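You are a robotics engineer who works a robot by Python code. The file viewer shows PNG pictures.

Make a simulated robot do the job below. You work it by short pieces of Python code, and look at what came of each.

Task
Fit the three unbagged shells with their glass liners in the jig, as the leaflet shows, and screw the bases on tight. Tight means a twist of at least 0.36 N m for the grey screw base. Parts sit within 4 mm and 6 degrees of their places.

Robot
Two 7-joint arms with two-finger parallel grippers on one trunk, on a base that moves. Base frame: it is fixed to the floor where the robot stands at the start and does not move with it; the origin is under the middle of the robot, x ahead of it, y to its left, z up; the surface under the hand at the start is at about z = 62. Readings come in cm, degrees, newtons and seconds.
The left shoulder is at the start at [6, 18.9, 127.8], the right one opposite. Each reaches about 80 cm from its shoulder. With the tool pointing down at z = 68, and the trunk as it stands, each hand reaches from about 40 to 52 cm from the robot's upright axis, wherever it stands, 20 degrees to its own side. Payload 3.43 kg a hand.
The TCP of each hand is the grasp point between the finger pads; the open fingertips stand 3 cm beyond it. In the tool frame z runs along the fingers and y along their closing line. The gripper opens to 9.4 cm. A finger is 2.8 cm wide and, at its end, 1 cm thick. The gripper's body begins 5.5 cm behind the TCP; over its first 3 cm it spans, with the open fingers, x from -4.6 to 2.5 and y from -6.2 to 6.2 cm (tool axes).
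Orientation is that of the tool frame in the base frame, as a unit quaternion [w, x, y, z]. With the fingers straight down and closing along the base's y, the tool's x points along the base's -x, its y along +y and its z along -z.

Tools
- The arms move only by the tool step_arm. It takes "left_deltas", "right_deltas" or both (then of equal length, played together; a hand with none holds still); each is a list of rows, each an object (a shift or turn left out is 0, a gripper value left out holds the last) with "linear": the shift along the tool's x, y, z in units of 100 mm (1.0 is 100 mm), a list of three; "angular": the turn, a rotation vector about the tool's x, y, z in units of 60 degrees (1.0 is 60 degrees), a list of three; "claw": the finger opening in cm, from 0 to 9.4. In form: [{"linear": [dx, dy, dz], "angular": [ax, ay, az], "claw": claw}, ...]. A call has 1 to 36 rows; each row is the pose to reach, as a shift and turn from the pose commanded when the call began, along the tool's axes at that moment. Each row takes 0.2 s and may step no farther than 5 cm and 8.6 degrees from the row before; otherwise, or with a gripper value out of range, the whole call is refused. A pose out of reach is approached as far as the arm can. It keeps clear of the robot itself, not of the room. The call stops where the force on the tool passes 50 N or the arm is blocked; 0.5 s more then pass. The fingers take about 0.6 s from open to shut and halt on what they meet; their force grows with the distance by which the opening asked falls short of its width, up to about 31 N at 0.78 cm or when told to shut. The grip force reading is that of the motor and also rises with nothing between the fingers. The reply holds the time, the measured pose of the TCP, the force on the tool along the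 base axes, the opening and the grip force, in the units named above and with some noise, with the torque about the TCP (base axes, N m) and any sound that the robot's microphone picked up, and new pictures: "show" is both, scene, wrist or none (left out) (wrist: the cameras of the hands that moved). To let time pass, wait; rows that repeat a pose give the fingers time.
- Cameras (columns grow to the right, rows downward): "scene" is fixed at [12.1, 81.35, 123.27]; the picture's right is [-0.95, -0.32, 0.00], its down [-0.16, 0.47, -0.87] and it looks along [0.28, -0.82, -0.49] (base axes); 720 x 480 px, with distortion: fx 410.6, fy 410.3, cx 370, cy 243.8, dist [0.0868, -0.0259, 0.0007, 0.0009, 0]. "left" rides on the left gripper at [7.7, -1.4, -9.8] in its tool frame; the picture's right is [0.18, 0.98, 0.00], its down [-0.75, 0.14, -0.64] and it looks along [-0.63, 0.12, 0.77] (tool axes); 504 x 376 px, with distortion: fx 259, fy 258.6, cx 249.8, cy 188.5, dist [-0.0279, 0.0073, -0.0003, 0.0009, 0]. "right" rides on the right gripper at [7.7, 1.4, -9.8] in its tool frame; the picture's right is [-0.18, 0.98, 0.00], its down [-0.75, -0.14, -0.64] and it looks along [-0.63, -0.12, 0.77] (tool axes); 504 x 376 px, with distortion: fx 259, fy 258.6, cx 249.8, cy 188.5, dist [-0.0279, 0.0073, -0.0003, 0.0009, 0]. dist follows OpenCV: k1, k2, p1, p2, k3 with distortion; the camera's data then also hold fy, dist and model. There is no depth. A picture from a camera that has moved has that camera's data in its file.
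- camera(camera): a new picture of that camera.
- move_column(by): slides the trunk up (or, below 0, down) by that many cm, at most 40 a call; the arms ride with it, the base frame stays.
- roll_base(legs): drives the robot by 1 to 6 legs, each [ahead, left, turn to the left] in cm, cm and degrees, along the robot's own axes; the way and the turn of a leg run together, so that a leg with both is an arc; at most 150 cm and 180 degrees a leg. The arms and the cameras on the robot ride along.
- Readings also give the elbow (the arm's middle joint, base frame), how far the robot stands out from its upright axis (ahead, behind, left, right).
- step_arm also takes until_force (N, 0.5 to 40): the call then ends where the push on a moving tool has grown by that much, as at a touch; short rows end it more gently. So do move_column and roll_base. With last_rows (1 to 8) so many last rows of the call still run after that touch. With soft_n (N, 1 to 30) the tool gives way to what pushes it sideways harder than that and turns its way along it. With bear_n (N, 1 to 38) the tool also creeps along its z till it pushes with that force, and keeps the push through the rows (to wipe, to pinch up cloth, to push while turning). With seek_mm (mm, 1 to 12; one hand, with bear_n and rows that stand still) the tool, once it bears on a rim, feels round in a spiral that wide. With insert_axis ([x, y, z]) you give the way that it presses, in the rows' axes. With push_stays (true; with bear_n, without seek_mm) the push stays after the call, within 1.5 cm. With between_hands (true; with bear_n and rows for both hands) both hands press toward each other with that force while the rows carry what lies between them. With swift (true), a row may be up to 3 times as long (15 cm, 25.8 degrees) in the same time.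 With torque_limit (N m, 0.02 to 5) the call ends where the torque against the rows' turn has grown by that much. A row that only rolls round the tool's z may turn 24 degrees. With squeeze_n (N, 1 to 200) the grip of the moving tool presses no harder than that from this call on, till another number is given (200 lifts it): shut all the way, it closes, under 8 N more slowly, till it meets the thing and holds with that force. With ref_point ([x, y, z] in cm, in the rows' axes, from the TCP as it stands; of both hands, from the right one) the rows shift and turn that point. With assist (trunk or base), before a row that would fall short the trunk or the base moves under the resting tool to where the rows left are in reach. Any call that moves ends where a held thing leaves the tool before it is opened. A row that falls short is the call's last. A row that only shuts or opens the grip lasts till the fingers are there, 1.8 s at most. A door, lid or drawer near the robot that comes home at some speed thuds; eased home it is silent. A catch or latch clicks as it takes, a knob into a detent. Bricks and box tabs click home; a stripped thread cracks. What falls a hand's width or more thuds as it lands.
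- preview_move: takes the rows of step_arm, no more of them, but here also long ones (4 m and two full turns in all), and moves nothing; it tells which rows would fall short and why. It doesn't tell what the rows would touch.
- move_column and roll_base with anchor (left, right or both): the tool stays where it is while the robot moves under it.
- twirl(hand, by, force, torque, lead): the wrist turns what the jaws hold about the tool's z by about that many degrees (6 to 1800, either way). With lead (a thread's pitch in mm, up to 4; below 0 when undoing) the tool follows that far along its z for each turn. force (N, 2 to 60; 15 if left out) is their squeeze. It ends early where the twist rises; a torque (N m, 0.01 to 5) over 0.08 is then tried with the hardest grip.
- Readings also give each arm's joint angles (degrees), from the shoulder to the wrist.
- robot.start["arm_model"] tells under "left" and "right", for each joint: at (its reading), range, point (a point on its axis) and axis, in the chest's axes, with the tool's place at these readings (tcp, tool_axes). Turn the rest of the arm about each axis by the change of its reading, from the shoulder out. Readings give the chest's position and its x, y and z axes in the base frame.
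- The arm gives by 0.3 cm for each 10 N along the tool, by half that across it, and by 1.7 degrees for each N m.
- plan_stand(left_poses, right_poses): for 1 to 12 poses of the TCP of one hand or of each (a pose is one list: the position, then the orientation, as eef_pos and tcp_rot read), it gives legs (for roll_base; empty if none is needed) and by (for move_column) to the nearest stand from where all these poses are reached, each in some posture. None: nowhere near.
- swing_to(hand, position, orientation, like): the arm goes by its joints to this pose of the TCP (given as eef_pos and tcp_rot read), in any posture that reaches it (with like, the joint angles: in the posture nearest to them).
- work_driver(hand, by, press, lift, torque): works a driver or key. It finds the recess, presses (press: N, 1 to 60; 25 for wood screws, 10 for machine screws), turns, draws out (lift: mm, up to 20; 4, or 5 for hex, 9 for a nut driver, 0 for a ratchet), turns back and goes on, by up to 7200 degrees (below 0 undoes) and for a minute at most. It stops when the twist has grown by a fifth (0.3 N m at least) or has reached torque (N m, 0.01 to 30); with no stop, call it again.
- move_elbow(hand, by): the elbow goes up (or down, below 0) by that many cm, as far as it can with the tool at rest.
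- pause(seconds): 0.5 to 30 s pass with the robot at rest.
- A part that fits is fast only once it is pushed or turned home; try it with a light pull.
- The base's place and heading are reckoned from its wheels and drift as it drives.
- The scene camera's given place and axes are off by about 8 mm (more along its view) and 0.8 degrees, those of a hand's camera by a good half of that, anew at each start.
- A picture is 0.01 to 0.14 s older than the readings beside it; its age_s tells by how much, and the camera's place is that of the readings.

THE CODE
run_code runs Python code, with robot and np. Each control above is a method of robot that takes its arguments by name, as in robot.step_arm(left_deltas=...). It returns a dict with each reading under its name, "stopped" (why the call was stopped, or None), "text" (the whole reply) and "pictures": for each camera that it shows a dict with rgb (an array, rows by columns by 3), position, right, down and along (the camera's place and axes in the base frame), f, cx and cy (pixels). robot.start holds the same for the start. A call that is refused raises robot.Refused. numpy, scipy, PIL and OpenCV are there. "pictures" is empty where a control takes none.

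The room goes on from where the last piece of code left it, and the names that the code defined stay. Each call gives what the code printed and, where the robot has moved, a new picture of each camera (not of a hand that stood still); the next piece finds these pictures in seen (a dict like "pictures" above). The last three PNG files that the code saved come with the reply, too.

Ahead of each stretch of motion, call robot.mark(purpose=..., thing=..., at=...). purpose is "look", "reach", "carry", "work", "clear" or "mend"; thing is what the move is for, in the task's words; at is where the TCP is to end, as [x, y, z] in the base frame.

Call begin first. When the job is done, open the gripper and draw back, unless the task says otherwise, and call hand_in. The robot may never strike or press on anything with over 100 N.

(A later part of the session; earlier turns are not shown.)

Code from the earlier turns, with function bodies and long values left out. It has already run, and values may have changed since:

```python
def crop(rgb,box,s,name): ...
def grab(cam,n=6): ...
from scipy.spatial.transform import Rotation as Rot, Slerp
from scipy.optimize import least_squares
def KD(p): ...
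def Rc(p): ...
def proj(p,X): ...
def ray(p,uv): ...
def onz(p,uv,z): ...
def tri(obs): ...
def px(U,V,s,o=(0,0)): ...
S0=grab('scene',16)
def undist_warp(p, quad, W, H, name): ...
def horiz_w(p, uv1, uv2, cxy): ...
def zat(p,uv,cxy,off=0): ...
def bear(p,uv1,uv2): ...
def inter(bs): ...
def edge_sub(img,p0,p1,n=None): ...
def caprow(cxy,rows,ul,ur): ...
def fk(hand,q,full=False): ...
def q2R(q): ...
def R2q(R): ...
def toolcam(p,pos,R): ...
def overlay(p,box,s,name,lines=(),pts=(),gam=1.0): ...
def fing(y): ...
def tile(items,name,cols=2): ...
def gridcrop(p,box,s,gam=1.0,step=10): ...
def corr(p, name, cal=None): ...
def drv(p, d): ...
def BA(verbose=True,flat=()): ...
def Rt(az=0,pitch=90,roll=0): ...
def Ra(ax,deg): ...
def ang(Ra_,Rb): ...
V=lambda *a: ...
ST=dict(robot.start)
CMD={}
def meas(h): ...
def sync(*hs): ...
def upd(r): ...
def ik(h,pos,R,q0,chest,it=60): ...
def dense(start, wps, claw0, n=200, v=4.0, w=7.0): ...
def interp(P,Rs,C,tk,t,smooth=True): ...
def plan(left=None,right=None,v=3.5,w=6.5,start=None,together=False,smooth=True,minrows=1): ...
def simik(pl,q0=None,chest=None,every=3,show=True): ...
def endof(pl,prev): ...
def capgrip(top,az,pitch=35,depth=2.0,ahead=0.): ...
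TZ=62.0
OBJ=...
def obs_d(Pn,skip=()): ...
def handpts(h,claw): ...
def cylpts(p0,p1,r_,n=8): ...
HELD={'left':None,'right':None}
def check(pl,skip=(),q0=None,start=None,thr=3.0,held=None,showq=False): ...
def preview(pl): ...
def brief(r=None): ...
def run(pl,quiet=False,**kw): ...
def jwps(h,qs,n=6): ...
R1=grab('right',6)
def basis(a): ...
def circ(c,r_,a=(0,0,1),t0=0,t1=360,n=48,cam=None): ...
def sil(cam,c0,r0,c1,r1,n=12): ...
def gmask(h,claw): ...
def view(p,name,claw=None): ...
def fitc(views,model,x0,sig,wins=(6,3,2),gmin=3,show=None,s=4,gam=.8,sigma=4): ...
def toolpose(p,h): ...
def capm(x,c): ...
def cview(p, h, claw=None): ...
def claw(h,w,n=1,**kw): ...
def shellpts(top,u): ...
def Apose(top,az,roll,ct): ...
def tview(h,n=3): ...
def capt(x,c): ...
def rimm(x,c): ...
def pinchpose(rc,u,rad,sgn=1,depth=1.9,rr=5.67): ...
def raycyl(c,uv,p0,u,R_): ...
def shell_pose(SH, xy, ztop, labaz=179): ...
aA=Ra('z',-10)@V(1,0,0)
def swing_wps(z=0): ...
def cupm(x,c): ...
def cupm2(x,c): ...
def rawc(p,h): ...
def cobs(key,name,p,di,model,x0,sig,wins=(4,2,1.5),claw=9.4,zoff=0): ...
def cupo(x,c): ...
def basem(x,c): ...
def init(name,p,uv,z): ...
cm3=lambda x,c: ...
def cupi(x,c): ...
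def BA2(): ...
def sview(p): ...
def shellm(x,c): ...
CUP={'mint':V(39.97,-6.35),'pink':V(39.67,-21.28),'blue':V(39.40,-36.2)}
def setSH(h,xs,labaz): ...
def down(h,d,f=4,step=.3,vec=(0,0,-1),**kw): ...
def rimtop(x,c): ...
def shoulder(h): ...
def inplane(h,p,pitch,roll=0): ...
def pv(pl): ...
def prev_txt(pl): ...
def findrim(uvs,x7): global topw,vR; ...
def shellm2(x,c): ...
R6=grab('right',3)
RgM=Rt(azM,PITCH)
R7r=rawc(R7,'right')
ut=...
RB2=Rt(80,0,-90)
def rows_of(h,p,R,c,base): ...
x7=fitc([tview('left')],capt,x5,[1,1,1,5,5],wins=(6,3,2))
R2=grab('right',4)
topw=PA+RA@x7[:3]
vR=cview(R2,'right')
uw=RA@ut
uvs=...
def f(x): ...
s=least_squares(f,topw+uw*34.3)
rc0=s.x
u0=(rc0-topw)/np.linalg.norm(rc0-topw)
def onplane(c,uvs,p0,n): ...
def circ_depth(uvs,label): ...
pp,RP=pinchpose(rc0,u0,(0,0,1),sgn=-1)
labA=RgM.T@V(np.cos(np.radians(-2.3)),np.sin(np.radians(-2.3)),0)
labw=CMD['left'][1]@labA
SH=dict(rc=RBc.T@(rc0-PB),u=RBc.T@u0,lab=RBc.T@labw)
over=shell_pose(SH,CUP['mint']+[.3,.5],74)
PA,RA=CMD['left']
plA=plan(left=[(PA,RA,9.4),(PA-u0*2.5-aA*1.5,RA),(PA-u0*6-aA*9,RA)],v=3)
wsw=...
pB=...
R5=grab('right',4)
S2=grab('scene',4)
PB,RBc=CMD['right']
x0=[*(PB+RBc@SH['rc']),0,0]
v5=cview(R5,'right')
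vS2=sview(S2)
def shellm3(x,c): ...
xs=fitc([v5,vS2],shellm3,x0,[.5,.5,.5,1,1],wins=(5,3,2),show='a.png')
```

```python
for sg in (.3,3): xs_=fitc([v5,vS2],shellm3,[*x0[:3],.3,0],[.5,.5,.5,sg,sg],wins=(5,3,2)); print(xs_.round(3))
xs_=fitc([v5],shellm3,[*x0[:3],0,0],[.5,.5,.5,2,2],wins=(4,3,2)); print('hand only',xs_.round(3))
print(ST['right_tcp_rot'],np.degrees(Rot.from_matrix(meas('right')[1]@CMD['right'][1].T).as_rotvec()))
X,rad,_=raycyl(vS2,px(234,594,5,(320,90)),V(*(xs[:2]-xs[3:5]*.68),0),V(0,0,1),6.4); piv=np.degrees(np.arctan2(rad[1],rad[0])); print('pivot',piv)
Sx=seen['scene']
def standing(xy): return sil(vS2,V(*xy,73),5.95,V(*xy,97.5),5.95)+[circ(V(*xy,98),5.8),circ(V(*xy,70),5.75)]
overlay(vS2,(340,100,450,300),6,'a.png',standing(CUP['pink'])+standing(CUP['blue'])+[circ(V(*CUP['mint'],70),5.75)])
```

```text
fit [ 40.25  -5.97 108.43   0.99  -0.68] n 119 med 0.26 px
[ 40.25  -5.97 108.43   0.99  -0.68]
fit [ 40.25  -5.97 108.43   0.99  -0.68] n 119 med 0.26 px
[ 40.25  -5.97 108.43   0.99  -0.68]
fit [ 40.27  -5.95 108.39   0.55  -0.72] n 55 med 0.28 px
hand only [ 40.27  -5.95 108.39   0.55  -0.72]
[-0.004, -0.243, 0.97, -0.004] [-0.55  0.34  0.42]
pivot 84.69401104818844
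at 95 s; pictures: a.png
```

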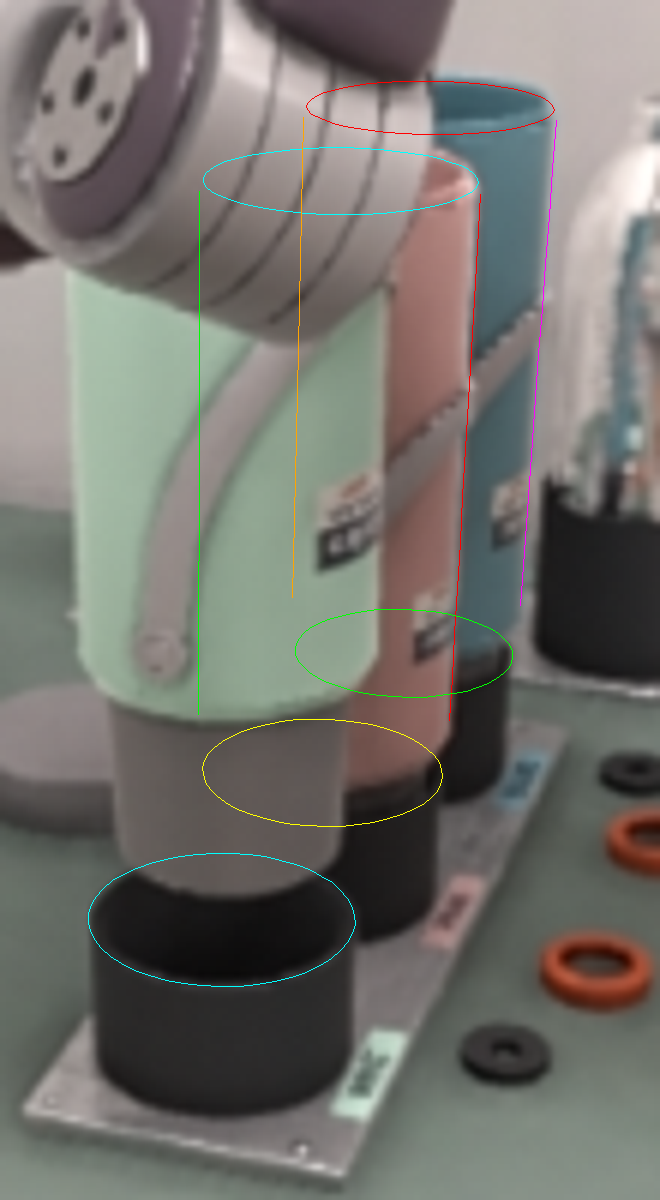

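```python
xs[3]=.85
SH=setSH('right',xs,piv+90)
w1=shell_pose(SH,CUP['mint'],71.5); w2=shell_pose(SH,CUP['mint'],64.6)
G1=V(43.85,10.65,63.2)
qn=np.array(ST['left_joint angles']); chest=np.array(ST['chest position'])
tgt=inplane('left',V(41,13.5,92),62,0); qt=ik('left',*tgt,[25,40,40,80,0,-20,0],chest)[0]; print(qn,qt)
pl=plan(left=jwps('left',[qn,qt],4)[:-1]+[(*tgt,7.0)],right=[w1,w2],v=3.5); check(pl,skip=('cupM',),showq=4); pv(pl)
```

```text
[  61.1   49.8   37.    65.9 -104.8  -97.5  116.8] [ 26.87  36.85  49.82  92.26   0.16 -26.9   -0.25]
left 0 [ 42.  19. 112.] [  60.   48.   38.   67. -102.  -96.  114.] 0.0 0.0
right 0 [ 43. -11. 106.] [-40.  49.   6.  81.  -0.  44.  12.] 0.0 0.0
left 4 [ 49.  20. 110.] [ 54.  45.  44.  68. -82. -82.  92.] 0.0 0.0
right 4 [ 43. -11. 104.] [-41.  50.   7.  81.  -2.  41.  11.] 0.0 0.0
left 8 [ 52.  20. 106.] [ 46.  40.  51.  71. -61. -65.  69.] 0.0 0.0
right 8 [ 43. -11. 102.] [-41.  53.   7.  81.  -3.  39.  11.] 0.0 0.0
left 12 [ 51.  19. 100.] [ 39.  35.  58.  73. -38. -48.  43.] 0.0 0.0
right 12 [ 43. -11. 100.] [-41.  55.   8.  80.  -3.  37.  11.] 0.0 0.0
left 16 [46. 16. 95.] [ 31.  30.  64.  77. -16. -31.  18.] 0.0 0.0
right 16 [ 43. -11.  98.] [-41.  58.   8.  78.  -3.  35.  11.] 0.0 0.0
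left 19 [41. 14. 92.] [ 27.  28.  66.  80.   0. -21.  -0.] 0.0 0.0
right 19 [ 43. -11.  97.] [-41.  60.   8.  77.  -3.  34.  11.] 0.0 0.0
rows 20 ikerr {'left': [0.0, 0.0], 'right': [0.0, 0.0]} near {('right', 'held', 'pinkJ'): (2.1, 4), ('right', 'hand', 'pinkJ'): (2.4, 16), ('right', 'held', 'table'): (2.3, 19)}
PREVIEW every row is in reach
at 95 s; pictures: scene
```

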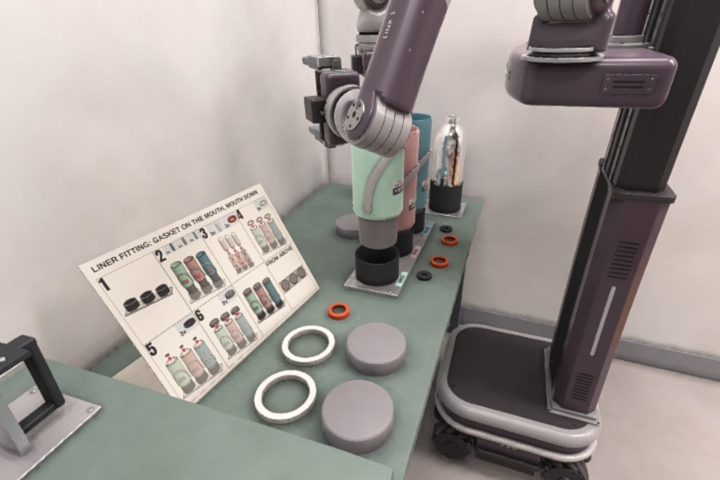

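```python
wl=jwps('left',[qn,qt],4)[:-1]+[(*tgt,7.0),inplane('left',V(42,12.5,82),90,0)]
pl=plan(left=wl,right=[w1,w2],v=3.5); check(pl,skip=('cupM',))
if pv(pl):
    run(pl); r=down('right',2.0,4,.3); print('cap face',(meas('right')[0]+CMD['right'][1]@(SH['rc']-SH['u']*34.3)))
```

```text
rows 24 ikerr {'left': [0.0, 0.0], 'right': [0.0, 0.0]} near {('right', 'held', 'pinkJ'): (2.1, 5), ('right', 'hand', 'pinkJ'): (2.4, 19), ('right', 'held', 'table'): (2.3, 23)}
PREVIEW left hand would fall short: row 23, 24 (row 23: the arm can't take that pose from this posture; short by 1.9 cm and 5.0 degrees; another posture of the arm reaches the last pose; with assist the robot looks for a place from which the rows are in reach)
at 95 s; pictures: scene
```

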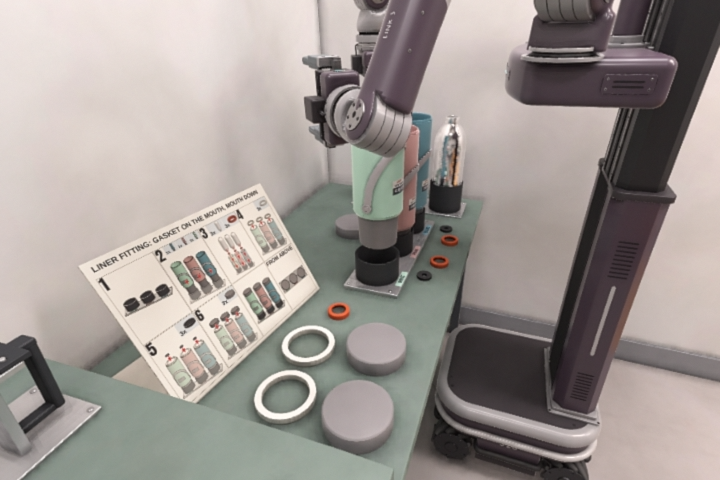

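```python
def first_ok(cands,skip=(),**kw):
    for i,c in enumerate(cands):
        pl=plan(**c,**kw); t=prev_txt(pl)
        if 'every row' in t: print('candidate',i); check(pl,skip=skip); return pl
        print(i,t[:170])
cands=[]
for zmid,zend,pit in((100,88,90),(96,84,90),(92,80,84),(92,76,80)):
    tgt=inplane('left',V(43,14,zmid),55,0); qt=ik('left',*tgt,[25,40,40,80,0,-20,0],chest)[0]
    cands.append(dict(left=jwps('left',[qn,qt],4)[:-1]+[(*tgt,7.0),inplane('left',V(42,12.5,zend),pit,0)],right=[w1,w2]))
pl=first_ok(cands,skip=('cupM',),v=3.5)
if pl:
    run(pl); r=down('right',2.0,4,.3); print('cap face',(meas('right')[0]+CMD['right'][1]@(SH['rc']-SH['u']*34.3)))
```

```text
0 left hand would fall short: row 24, 25 (row 24: the arm can't take that pose from this posture; short by 2.1 cm and 6.0 degrees; another posture of the arm reaches the la
1 left hand would fall short: row 24, 25 (row 24: the arm can't take that pose from this posture; short by 1.8 cm and 5.0 degrees; another posture of the arm reaches the la
candidate 2
rows 24 ikerr {'left': [0.0, 0.0], 'right': [0.0, 0.0]} near {('right', 'held', 'pinkJ'): (2.1, 5), ('right', 'hand', 'pinkJ'): (2.4, 19), ('right', 'held', 'table'): (2.3, 23)}
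t 101.5 stopped None
  left [42.01 12.8  79.88] dcmd [ 0.01  0.3  -0.12] 0.4deg F [0.1, -0.7, 0.2] T [0.04, 0.04, -0.01] w 7.03 0.0 q [26, 76, 16, 82, 18, 1, -20]
  right [ 42.78 -11.2   97.12] dcmd [-0.26 -0.13  0.08] 0.5deg F [0.0, 0.8, -2.0] T [0.0, -0.09, 0.0] w 0.9 30.9 q [-41, 59, 10, 76, -3, 35, 11]
  > left joints allow a turn about the tool's z of: [170.0, -330.0]
  > right joints allow a turn about the tool's z of: [160.0, -180.0]
t 103.2 stopped stopped in row 6 (right hand): the force on the tool changed by as much as was asked; the commanded pose now lies on the row's line, as far along as the tool got
  left [42.02 12.82 79.86] dcmd [ 0.02  0.32 -0.14] 0.5deg F [-0.2, 0.2, 0.2] T [0.0, 0.02, -0.01] w 7.03 0.1 q [26, 76, 16, 82, 18, 1, -20]
  right [ 42.87 -11.09  95.84] dcmd [-0.17 -0.02  0.8 ] 0.5deg F [0.2, 0.0, -2.6] T [0.01, -0.11, -0.04] w 0.9 30.8 q [-41, 60, 10, 75, -3, 34, 11]
  > right joints allow a turn about the tool's z of: [160.0, -180.0]
  > stopped in row 6 (right hand): the force on the tool changed by as much as was asked; the commanded pose now lies on the row's line, as far along as the tool got
cap face [39.56 -6.56 63.4 ]
at 103 s; pictures: scene, right, left
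```

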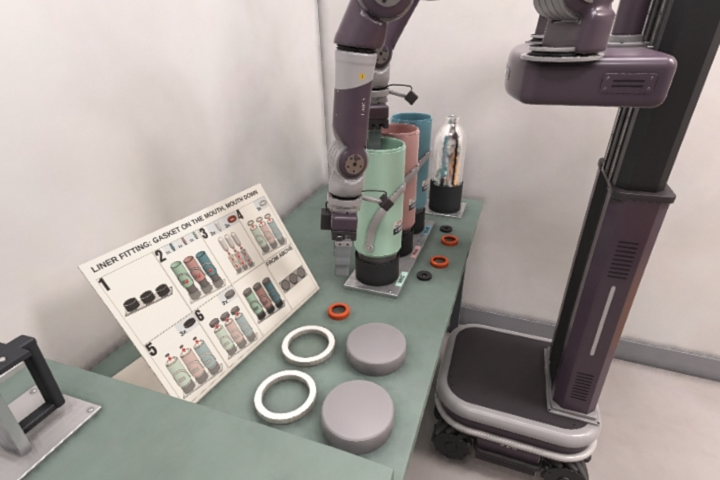

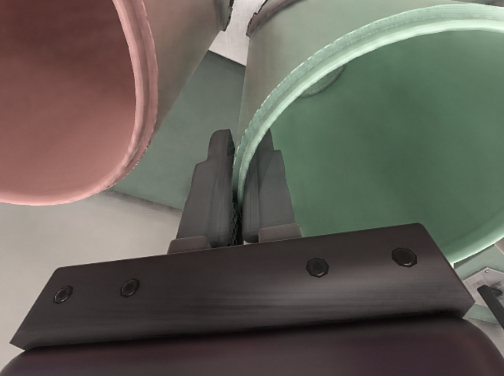

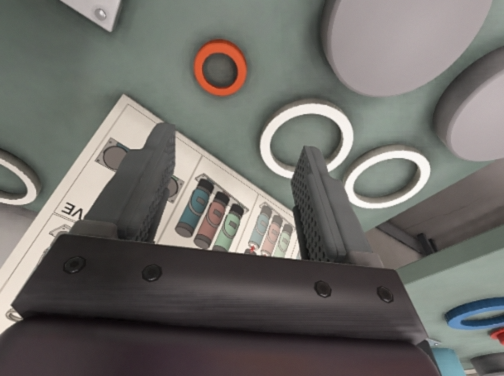

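```python
HELD['right']=None; OBJ['mintJ']=[(*CUP['mint'],6.4,70,98.2)]
p,R=CMD['right']
robot.mark(purpose='clear',thing='mint shell',at=(p+V(0,0,9)).tolist())
run(plan(right=[(p,R,2.3),(p+V(0,0,9),R)],v=3))
R8=grab('right',4); R8r=rawc(R8,'right'); L8=grab('left',6); L8r=rawc(L8,'left')
tile([gridcrop(L8,(185,30,255,105),10,.8),gridcrop(L8,(250,90,365,200),6.5,.8)],'a.png'); crop(R8['rgb'],(0,0,504,376),2.5,'b.png')
```

```text
t 104.8 stopped None
  left [41.98 12.8  79.89] dcmd [-0.02  0.3  -0.11] 0.4deg F [-0.5, 0.2, -0.7] T [0.0, 0.0, -0.01] w 7.03 0.2 q [26, 76, 15, 82, 18, 1, -19]
  right [ 42.7  -11.43 104.88] dcmd [-0.17 -0.34  0.04] 0.0deg F [1.1, 0.4, 0.1] T [0.01, 0.06, 0.03] w 2.27 0.0 q [-41, 49, 8, 80, -3, 42, 11]
  > right joints allow a turn about the tool's z of: [160.0, -180.0]
at 105 s; pictures: scene, right, a.png, b.png
```

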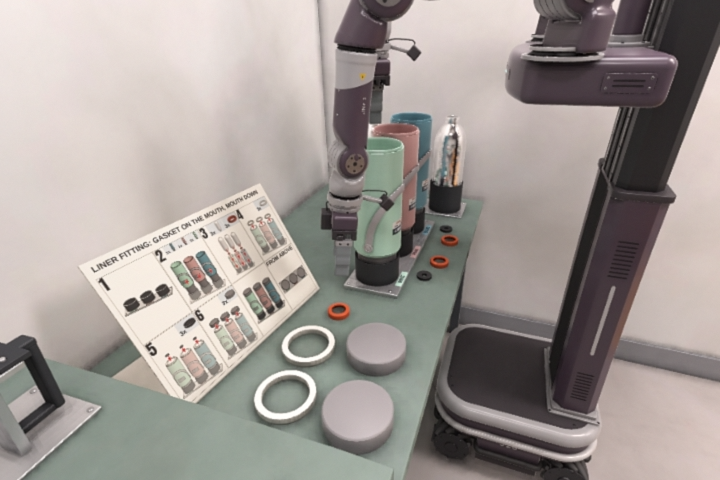

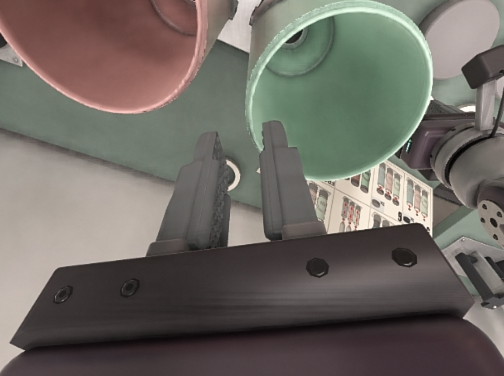

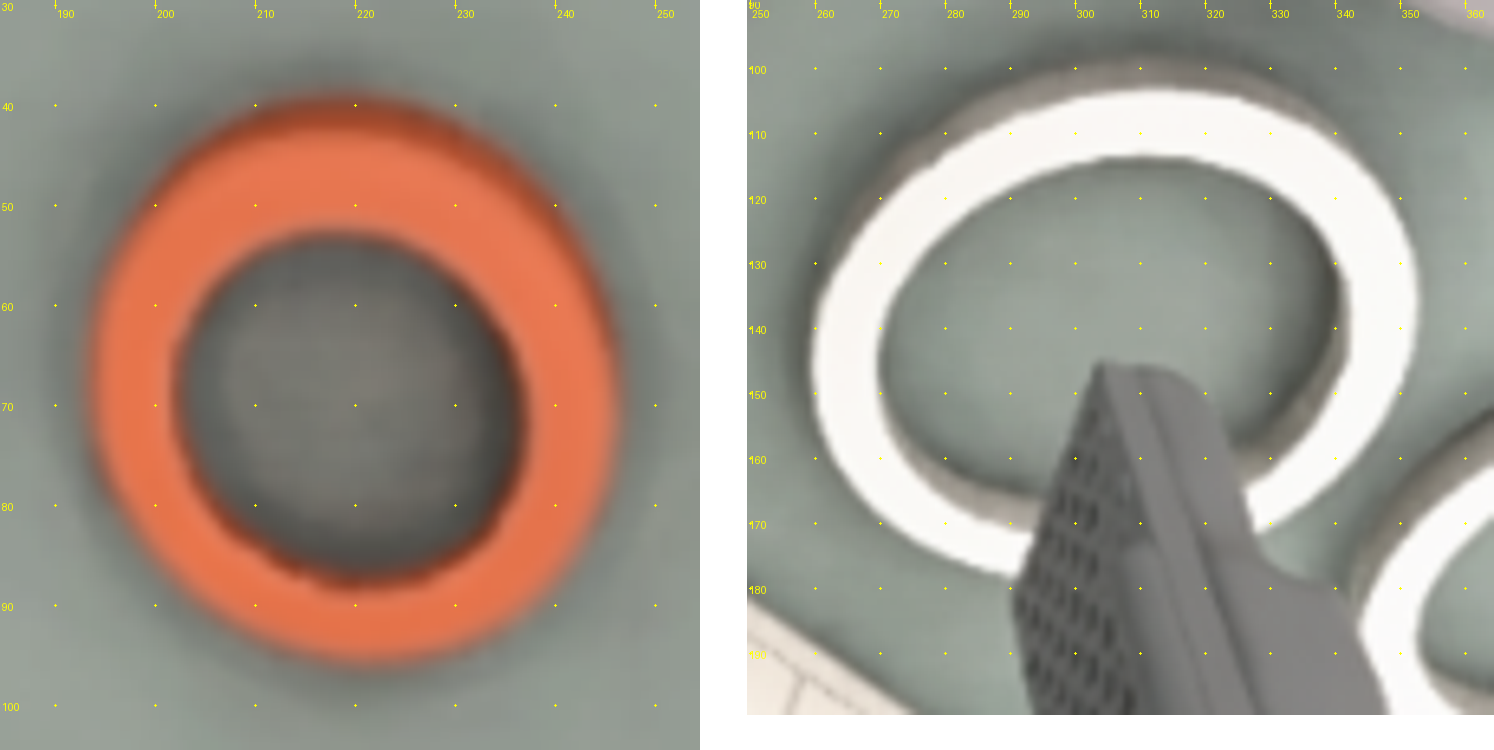

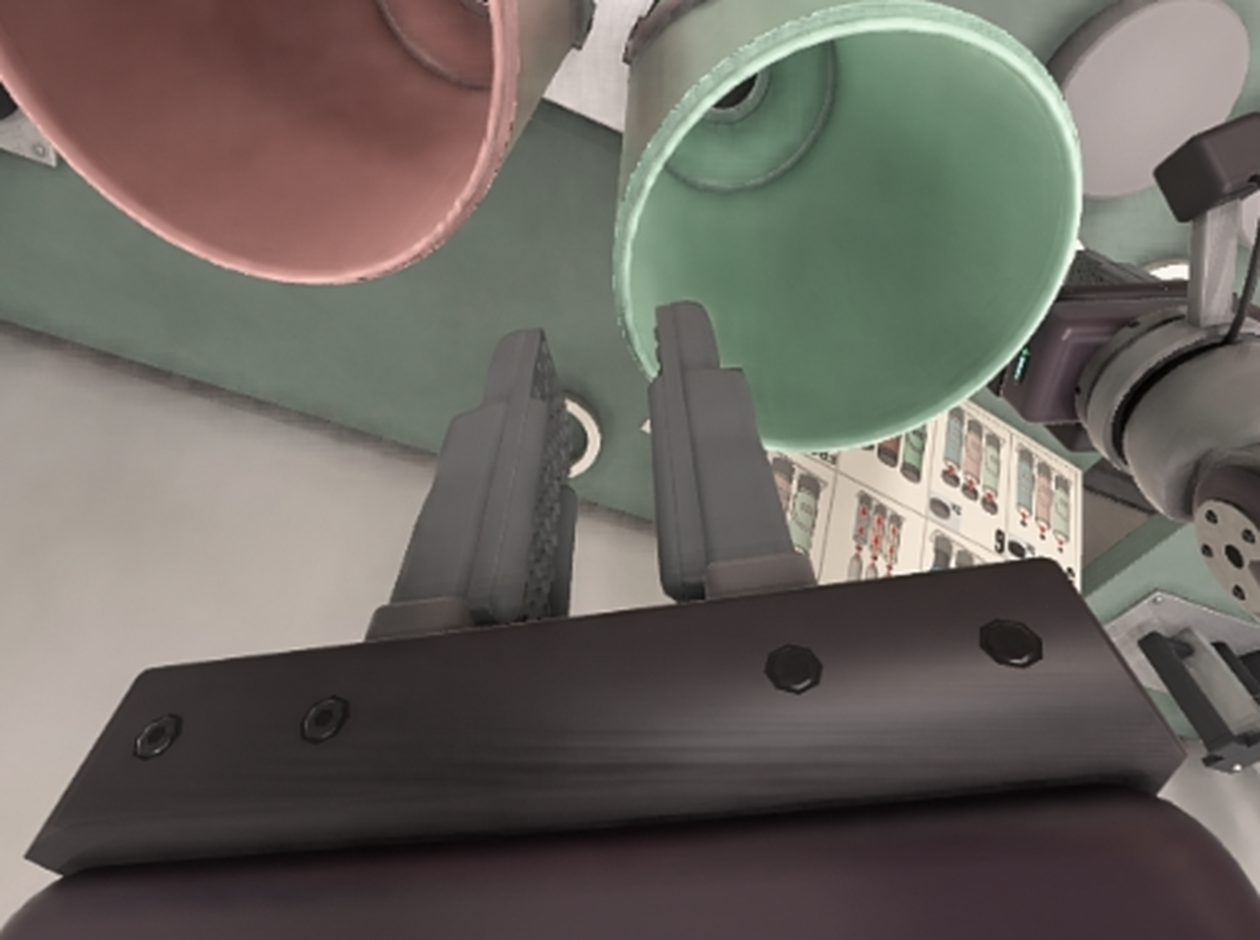

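```python
_run0=run
def run(pl,**kw):
    r=_run0(pl,**kw); sync(*pl); return r
sync(); L8r=rawc(L8,'left'); v8=view(L8r,'left',7)
def ringm(x,c):
    t=x[:3]; return [circ(t,x[3],cam=c,t0=100,t1=260,n=30),circ(t-V(0,0,x[5]),x[3],cam=c,t0=-50,t1=50,n=24),circ(t,x[4],cam=c,t0=-80,t1=80,n=30)]
gk=fitc([v8],ringm,[*onz(v8,(219.5,70),63.25),2.55,1.7,1.0],[1,1,.01,.3,.3,.5],wins=(3,2,1.5),show='a.png')
def ringw(x,c):
    t=x[:3]; return [circ(t,x[3],cam=c,n=60),circ(t,x[4],cam=c,n=60)]
rg1=fitc([v8],ringw,[*onz(v8,(306,142),63.45),5.5,4.25],[1,1,.01,.3,.3],wins=(4,2,1.5))
rg2=fitc([v8],ringw,[*onz(v8,(388,177),63.45),5.5,4.25],[1,1,.01,.3,.3],wins=(4,2,1.5))
v7=view(R7r,'right',4.5); v1=view(R1,'right',9.4); v6=view(R6,'right',2.8)
def mouth(x,c): return [circ(x[:3],x[3],cam=c,t0=100,t1=260,n=30),circ(x[:3],x[4],cam=c,t0=-70,t1=70,n=30)]
for nm_,uv in(('l0',(475,30)),('l1',(698,388)),('l2',(829,600))): print(nm_,onz(v7,px(*uv,3),94.65))
print(tri([(v7,px(829,600,3)),(v1,px(403,244,3))]))
print('w',horiz_w(v7,px(642,388,3),px(754,388,3),[44,-57]),horiz_w(v1,px(345,244,3),px(463,244,3),[57.3,-57]))
c2=V(57.35,-56.95)
im=overlay(v1,(65,0,185,100),10,'b.png',[np.array([sil(v1,V(*c2,z),r_,V(*c2,z-.01),r_)[k][0] for z,r_ in prof]) for k in(0,1) for prof in[[(94.65,2),(92.6,2),(91.6,2.9),(90.6,3.65),(89.6,4.25),(88.6,4.7),(87.6,5),(86.6,5.2),(85,5.35),(80,5.35)]]]+[circ(V(*c2,94.65),2)],gam=1.3)
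```

```text
fit [44.   11.18 63.25  2.49  1.7   1.21] n 84 med 0.01 px
fit [45.57 23.95 63.45  5.44  4.27] n 95 med 0.03 px
fit [42.73 36.41 63.45  5.18  4.45] n 66 med 0.40 px
l0 [ 31.02 -56.39  94.65]
l1 [ 44.   -56.71  94.65]
l2 [ 57.25 -57.09  94.65]
(array([ 57.54, -57.09,  94.48]), [array([0.6, 0.3]), array([-0.9, -0.5])])
w (np.float64(4.285032271498203), np.float64(-33.08218549966488)) (np.float64(4.147543012225266), np.float64(-29.80677414270486))
at 105 s; pictures: a.png, b.png
```

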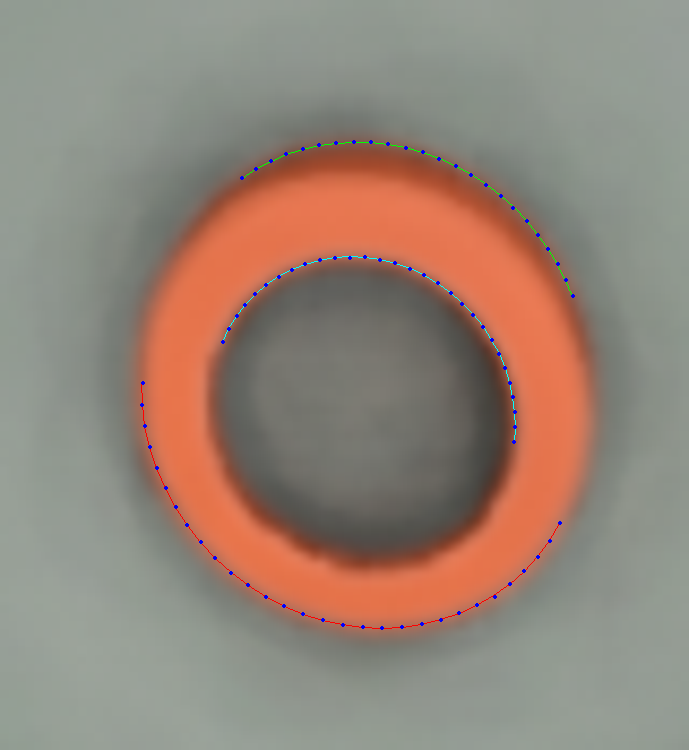

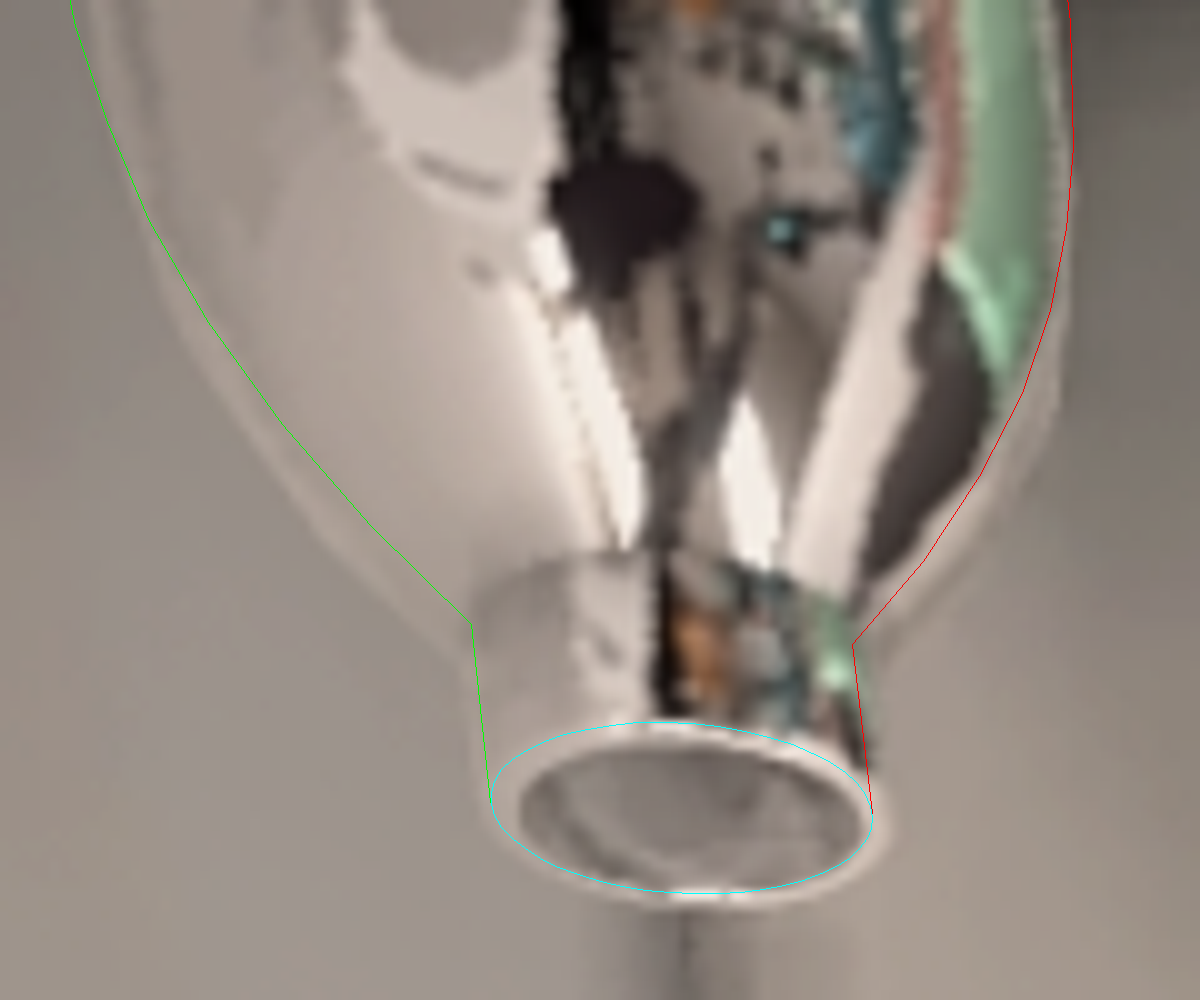

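```python
def rz(c,uv,xy):
    d=ray(c,uv)[0]; o=c['position']; t=((np.array(xy)-o[:2])@d[:2])/(d[:2]@d[:2]); X=o+d*t; return round(float(np.linalg.norm(X[:2]-xy)),2),round(float(X[2]),2)
c2=V(57.54,-57.09)
for q in [(885,800),(875,660),(935,590),(1000,495),(1052,405),(1072,280),(1077,180),(1068,20),(478,800),(465,690),(400,625),(320,540),(240,440),(175,330),(120,180),(75,0)]: print(q,rz(v1,px(*q,10,(65,0)),c2))
vS=sview(S0)
for n_,uv in dict(pad1=(933,604),pad2=(981,502),g2=(967,573),g3=(989,526)).items(): print(n_,onz(vS,px(*uv,2.2),63.25 if n_[0]=='g' else 62.9))
print(ST['chest position'],ST['trunk travel left (down, up)'])
for nm_,p in(('g3',V(25,-31.5,65.3)),('g2',V(25.5,-18.3,65.3))):
    for az in (0,90,-90,30):
        r=robot.plan_stand(right_poses=[[*p,*R2q(Rt(az))]]); print(nm_,az,r['text'][:200])
```

```text
(885, 800) (2.2, 94.37)
(875, 660) (2.27, 92.66)
(935, 590) (3.04, 91.82)
(1000, 495) (3.91, 90.69)
(1052, 405) (4.64, 89.63)
(1072, 280) (5.05, 88.09)
(1077, 180) (5.26, 86.84)
(1068, 20) (5.39, 84.79)
(478, 800) (2.12, 94.52)
(465, 690) (2.13, 93.24)
(400, 625) (2.71, 92.57)
(320, 540) (3.4, 91.72)
(240, 440) (4.07, 90.73)
(175, 330) (4.58, 89.62)
(120, 180) (4.95, 88.05)
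(75, 0) (5.2, 86.11)
pad1 [ 28.15 -10.97  62.9 ]
pad2 [ 27.23 -40.49  62.9 ]
g2 [ 25.46 -18.96  63.25]
g3 [ 24.83 -32.62  63.25]
[0.09, -23.4, 126.96] [-84.3, 14.7]
g3 0 legs: []
by: 0.0
g3 90 legs: []
by: 0.0
g3 -90 legs: []
by: 0.0
g3 30 legs: []
by: 0.0
g2 0 legs: []
by: -10.0
g2 90 legs: []
by: -10.0
g2 -90 legs: []
by: -10.0
g2 30 legs: []
by: -10.0
at 105 s; pictures: scene
```

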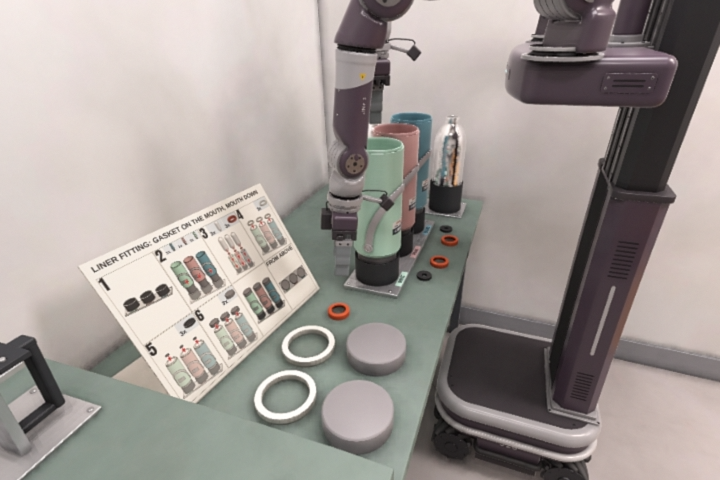

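```python
G1=V(44.0,11.18,63.25); G3=V(24.83,-32.62,63.25); G2=V(25.46,-18.96,63.25)
LIN=[V(31.0,-56.4,94.5),V(44.1,-56.75,94.5),V(57.5,-57.1,94.5)]
for i in range(3): x,y,_=LIN[i]; OBJ['liner%d'%i]=[(x,y,5.6,TZ,89),(x,y,4.3,89,91.3),(x,y,3,91,92.6),(x,y,2.2,91,94.5)]
for k in('cupM','cupP','cupB'): OBJ[k]=[(*CUP[dict(M='mint',P='pink',B='blue')[k[-1]]],5.8,TZ,70)]
wr=[(V(33,-21,106),Rt(50),5),(V(25.5,-31,102),Rt(88),6.5),(V(24.8,-32.6,88),Rt(90),7)]
wl=[inplane('left',G1+V(-.6,-.2,19),86,0)]
pl=plan(right=wr,left=wl,v=3.5); check(pl,showq=3); pv(pl)
```

```text
left 0 [42. 13. 80.] [ 26.  79.  11.  84.  17.   1. -18.] 0.0 0.0
right 0 [ 42. -12. 105.] [-40.  46.  10.  84.  -2.  40.   9.] 0.0 0.0
left 3 [42. 12. 80.] [ 25.  82.   1.  90.  14.   1. -14.] 0.0 0.0
right 3 [ 35. -19. 106.] [-39.  29.  17. 107.   0.  26.  -7.] 0.0 0.0
left 6 [43. 12. 81.] [24. 85. -6. 95.  4.  1. -5.] 0.0 0.0
right 6 [ 30. -25. 105.] [-35.  20.  23. 122.   0.  15. -30.] 0.0 0.0
left 9 [43. 12. 81.] [23. 85. -6. 95.  0.  2. -1.] 0.0 0.0
right 9 [ 26. -30. 103.] [-31.  17.  31. 130.   2.   3. -57.] 0.0 0.0
left 12 [43. 11. 82.] [23. 84. -6. 95. -1.  3.  1.] 0.0 0.0
right 12 [ 25. -32.  97.] [-28.  18.  50. 118.  -1.  -6. -60.] 0.0 0.0
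left 15 [43. 11. 82.] [22. 83. -6. 95. -2.  4.  2.] 0.0 0.0
right 15 [ 25. -33.  88.] [-27.  36.  57. 102.  -0. -15. -63.] 0.0 0.0
rows 16 ikerr {'left': [0.0, 0.1], 'right': [0.0, 0.0]} near {('right', 'hand', 'chest'): (2.9, 12), ('right', 'hand', 'blueJ'): (2.1, 14)}
PREVIEW every row is in reach
at 105 s; pictures: scene
```

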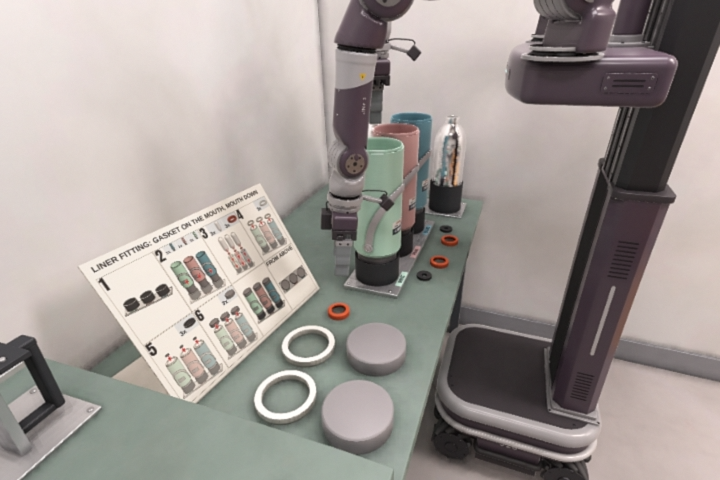

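```python
wr=[(V(33,-21,106),Rt(50),5),(V(25.5,-31,102),Rt(88),6.5),(V(24.7,-32.6,90),Rt(90),6.6),(V(24.7,-32.8,75),Rt(90),6.6)]
wl=[inplane('left',G1+V(0,0,6),90,0)]
pl=plan(right=wr,left=wl,v=3.5); check(pl,showq=4)
if pv(pl):
    robot.mark(purpose='reach',thing='gaskets',at=(G3+V(0,0,2.2)).tolist())
    run(pl); print(ST['right_elbow'],ST['chest position'])
```

```text
left 0 [42. 13. 80.] [ 26.  80.   9.  85.  16.   1. -17.] 0.0 0.0
right 0 [ 42. -12. 105.] [-40.  46.  10.  84.  -2.  40.   9.] 0.0 0.0
left 4 [42. 12. 77.] [25. 91. -4. 87.  2.  2. -3.] 0.0 0.0
right 4 [ 33. -21. 106.] [-38.  26.  19. 113.   0.  22. -13.] 0.0 0.0
left 8 [43. 12. 75.] [24. 96. -5. 80. -0.  6. -1.] 0.0 0.0
right 8 [ 27. -29. 104.] [-32.  17.  28. 128.   1.   7. -48.] 0.0 0.0
left 12 [43. 12. 73.] [ 23. 101.  -6.  73.  -0.  10.  -0.] 0.0 0.0
right 12 [ 25. -32.  97.] [-28.  19.  51. 117.  -1.  -7. -61.] 0.0 0.0
left 16 [44. 11. 71.] [ 23. 107.  -7.  65.  -0.  15.   0.] 0.0 0.0
right 16 [ 25. -33.  82.] [-27.  48.  59.  91.  -0. -18. -63.] 0.0 0.0
left 19 [44. 11. 69.] [ 22. 111.  -7.  59.  -0.  18.   0.] 0.0 0.0
right 19 [ 25. -33.  75.] [-27.  65.  57.  76.  -0. -18. -63.] 0.0 0.0
rows 20 ikerr {'left': [0.0, 0.0], 'right': [0.0, 0.0]} near {('left', 'arm', 'chest'): (-0.9, 19), ('right', 'hand', 'chest'): (2.8, 12), ('right', 'hand', 'blueJ'): (2.2, 19)}
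PREVIEW every row is in reach
t 109.2 stopped None
  left [44.07 11.08 69.1 ] dcmd [ 0.07 -0.1  -0.15] 0.2deg F [-0.2, -0.3, -0.1] T [-0.01, -0.03, -0.01] w 7.03 0.1 q [22, 108, -2, 56, 0, 18, 0]
  right [ 24.82 -32.65  74.83] dcmd [ 0.12  0.15 -0.17] 0.3deg F [0.0, -0.7, -0.2] T [-0.01, 0.04, 0.0] w 6.6 0.0 q [-28, 71, 45, 84, 0, -21, -62]
  > left joints allow a turn about the tool's z of: [170.0, -170.0]
  > right joints allow a turn about the tool's z of: [230.0, -110.0]
[30.86, -29.9, 121.6] [0.3, -23.41, 126.99]
at 109 s; pictures: scene, right, left
```

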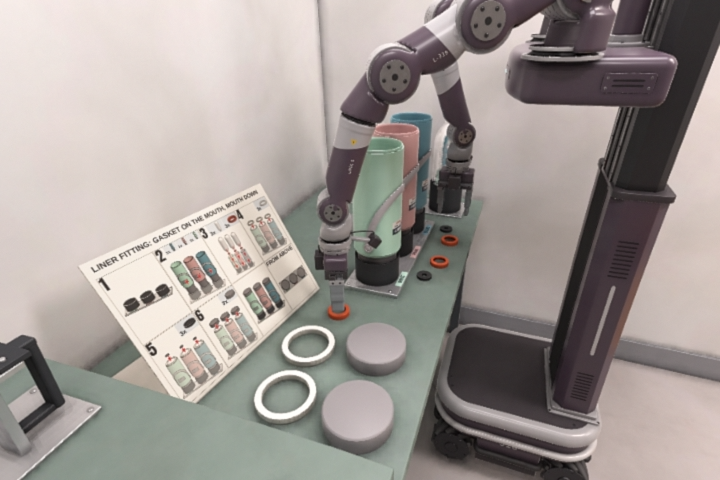

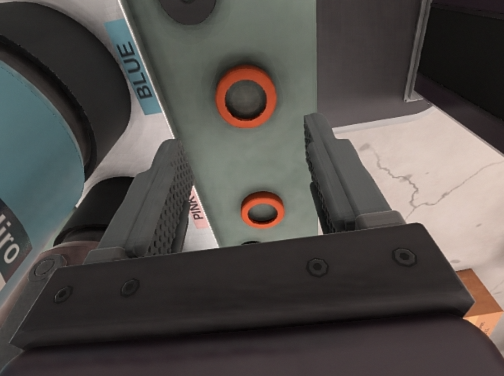

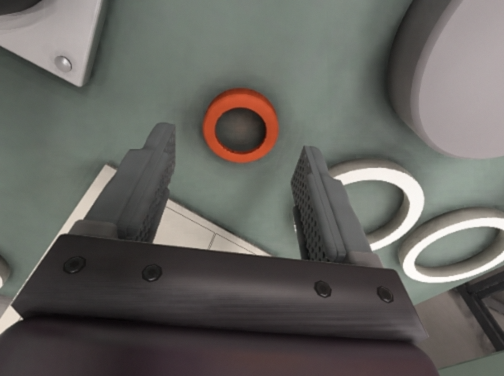

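```python
def gaskm(x,c): return ringm(np.r_[x[:3],2.49,1.70,1.2],c)
def look(h,n=3): p=grab(h,n); return cview(p,h)
vl=look('left'); vr=look('right')
G1=fitc([vl],gaskm,onz(vl,(241,128),63.25),[1,1,1],wins=(4,2,1.5))
G3=fitc([vr],gaskm,onz(vr,(246,99),63.25),[1,1,1],wins=(4,2,1.5),show='a.png')
G2=fitc([vr],gaskm,onz(vr,(263,212),G3[2]),[1,1,.05],wins=(3,2,1.5))
def padm(x,c): return ringm(np.r_[x[:3],x[3],x[4],x[5]],c)[:1]
print('pad2 far edge',onz(vr,(187,25),62.8))
pl=plan(left=[(G1+V(0,0,2.6),CMD['left'][1])],right=[(G3+V(0,0,2.6),Rt(90))],v=2.5); check(pl,showq=2); pv(pl)
```

```text
fit [44.01 11.14 63.15] n 84 med 0.02 px
fit [ 24.85 -32.01  63.1 ] n 81 med 0.04 px
fit [ 25.59 -18.49  63.07] n 84 med 0.05 px
pad2 far edge [ 27.89 -38.07  62.8 ]
left 0 [44. 11. 69.] [ 22. 109.  -2.  55.   0.  18.  -0.] 0.0 0.0
right 0 [ 25. -33.  74.] [-27.  73.  45.  83.  -1. -21. -62.] 0.0 0.0
left 2 [44. 11. 67.] [ 22. 113.  -4.  50.   0.  20.  -0.] 0.0 0.0
right 2 [ 25. -32.  70.] [-28.  82.  43.  75.  -1. -19. -62.] 0.0 0.0
left 4 [44. 11. 66.] [ 22. 118.  -5.  44.   0.  23.  -0.] 0.0 0.0
right 4 [ 25. -32.  66.] [-28.  91.  39.  66.  -0. -17. -61.] 0.0 0.0
left 5 [44. 11. 66.] [ 22. 119.  -6.  43.   0.  23.  -0.] 0.0 0.0
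right 5 [ 25. -32.  66.] [-29.  93.  39.  65.  -0. -16. -61.] 0.0 0.0
rows 6 ikerr {'left': [0.0, 0.0], 'right': [0.0, 0.0]} near {('left', 'arm', 'chest'): (-1.9, 5), ('right', 'hand', 'blueJ'): (2.1, 0), ('right', 'arm', 'blueJ'): (2.6, 3), ('left', 'hand', 'table'): (0.7, 5), ('right', 'arm', 'chest'): (1.0, 5), ('right', 'hand', 'table'): (0.7, 5)}
PREVIEW every row is in reach
at 109 s; pictures: scene, a.png
```

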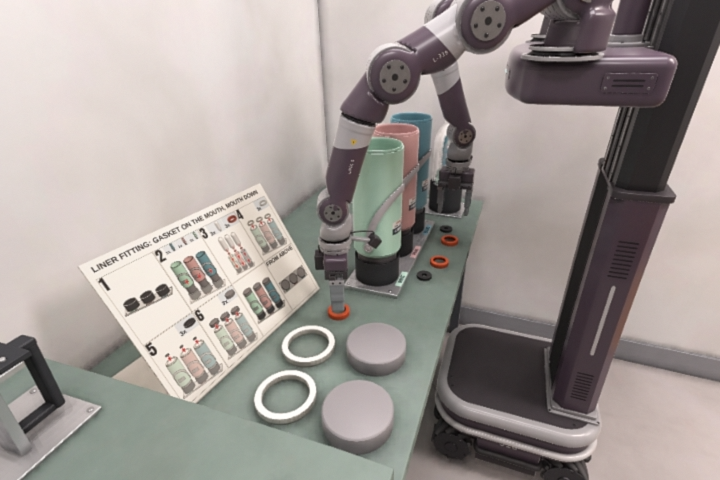

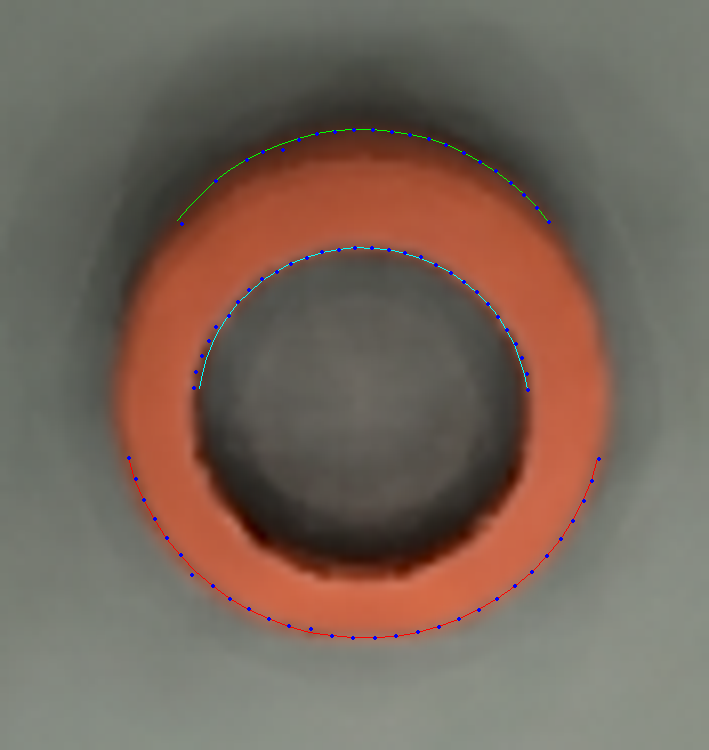

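```python
pl=plan(left=[(G1+V(0,0,2.15),CMD['left'][1],6.2)],right=[(G3+V(0,0,2.2),Rt(90),6.2)],v=2.5)
if pv(pl):
    run(pl)
    def claws(d,n=1,**kw): return run({h:(np.array([CMD[h][0]]*n),np.array([CMD[h][1]]*n),np.array([w]*n)) for h,w in d.items()},**kw)
    claws(dict(left=0,right=0))
    def gaskt(x,c): 
        t=x[:3]; a=V(0,0,-1); return [circ(t,2.49,a,cam=c,t0=130,t1=230,n=24),circ(t-a*1.2,2.49,a,cam=c,t0=-45,t1=45,n=24),circ(t,1.7,a,cam=c,t0=-80,t1=80,n=30)]
    GT={h:fitc([tview(h)],gaskt,[0,0,2.2],[1,1,1],wins=(5,2,1.5),show='%s.png'%h[0]) for h in('left','right')}
```

```text
PREVIEW every row is in reach
t 111.2 stopped stopped in row 5 (left hand): the arm was blocked (arm near the robot's body); the commanded pose is now the measured one
  left [44.06 11.3  66.45] dcmd [0.05 0.16 1.15] 0.2deg F [0.3, -0.3, 0.8] T [-0.01, 0.04, 0.03] w 6.75 0.0 q [23, 117, -5, 46, 0, 22, -1]
  right [ 24.69 -32.15  68.13] dcmd [-0.16 -0.14  2.83] 0.3deg F [0.4, -0.7, 0.3] T [0.0, -0.01, 0.03] w 6.21 0.0 q [-29, 87, 41, 70, 0, -18, -62]
  > left joints allow a turn about the tool's z of: [170.0, -170.0]
  > right joints allow a turn about the tool's z of: [230.0, -110.0]
  > stops so far: 1
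  > stopped in row 5 (left hand): the arm was blocked (arm near the robot's body); the commanded pose is now the measured one
t 112.0 stopped None
  left [44.05 11.25 66.42] dcmd [-0.01 -0.05 -0.03] 0.3deg F [0.2, 0.1, -0.2] T [-0.02, 0.01, 0.0] w 0.02 21.7 q [23, 117, -5, 45, 1, 23, -1]
  right [ 24.69 -32.02  68.09] dcmd [ 0.    0.13 -0.04] 0.3deg F [0.5, -0.2, -0.8] T [0.04, 0.01, -0.01] w 0.0 22.9 q [-29, 87, 41, 70, 1, -18, -62]
  > left_mean force: [0.32, 0.03, -0.19]
  > right_mean force: [0.04, 0.15, -0.19]
  > left joints allow a turn about the tool's z of: [170.0, -170.0]
  > right joints allow a turn about the tool's z of: [230.0, -110.0]
  > stops so far: 1
fit [ 0.79 -0.04  0.2 ] n 20 med 0.16 px
fit [0.44 0.15 1.43] n 18 med 0.49 px
at 112 s; pictures: scene, right, left, l.png, r.png
```

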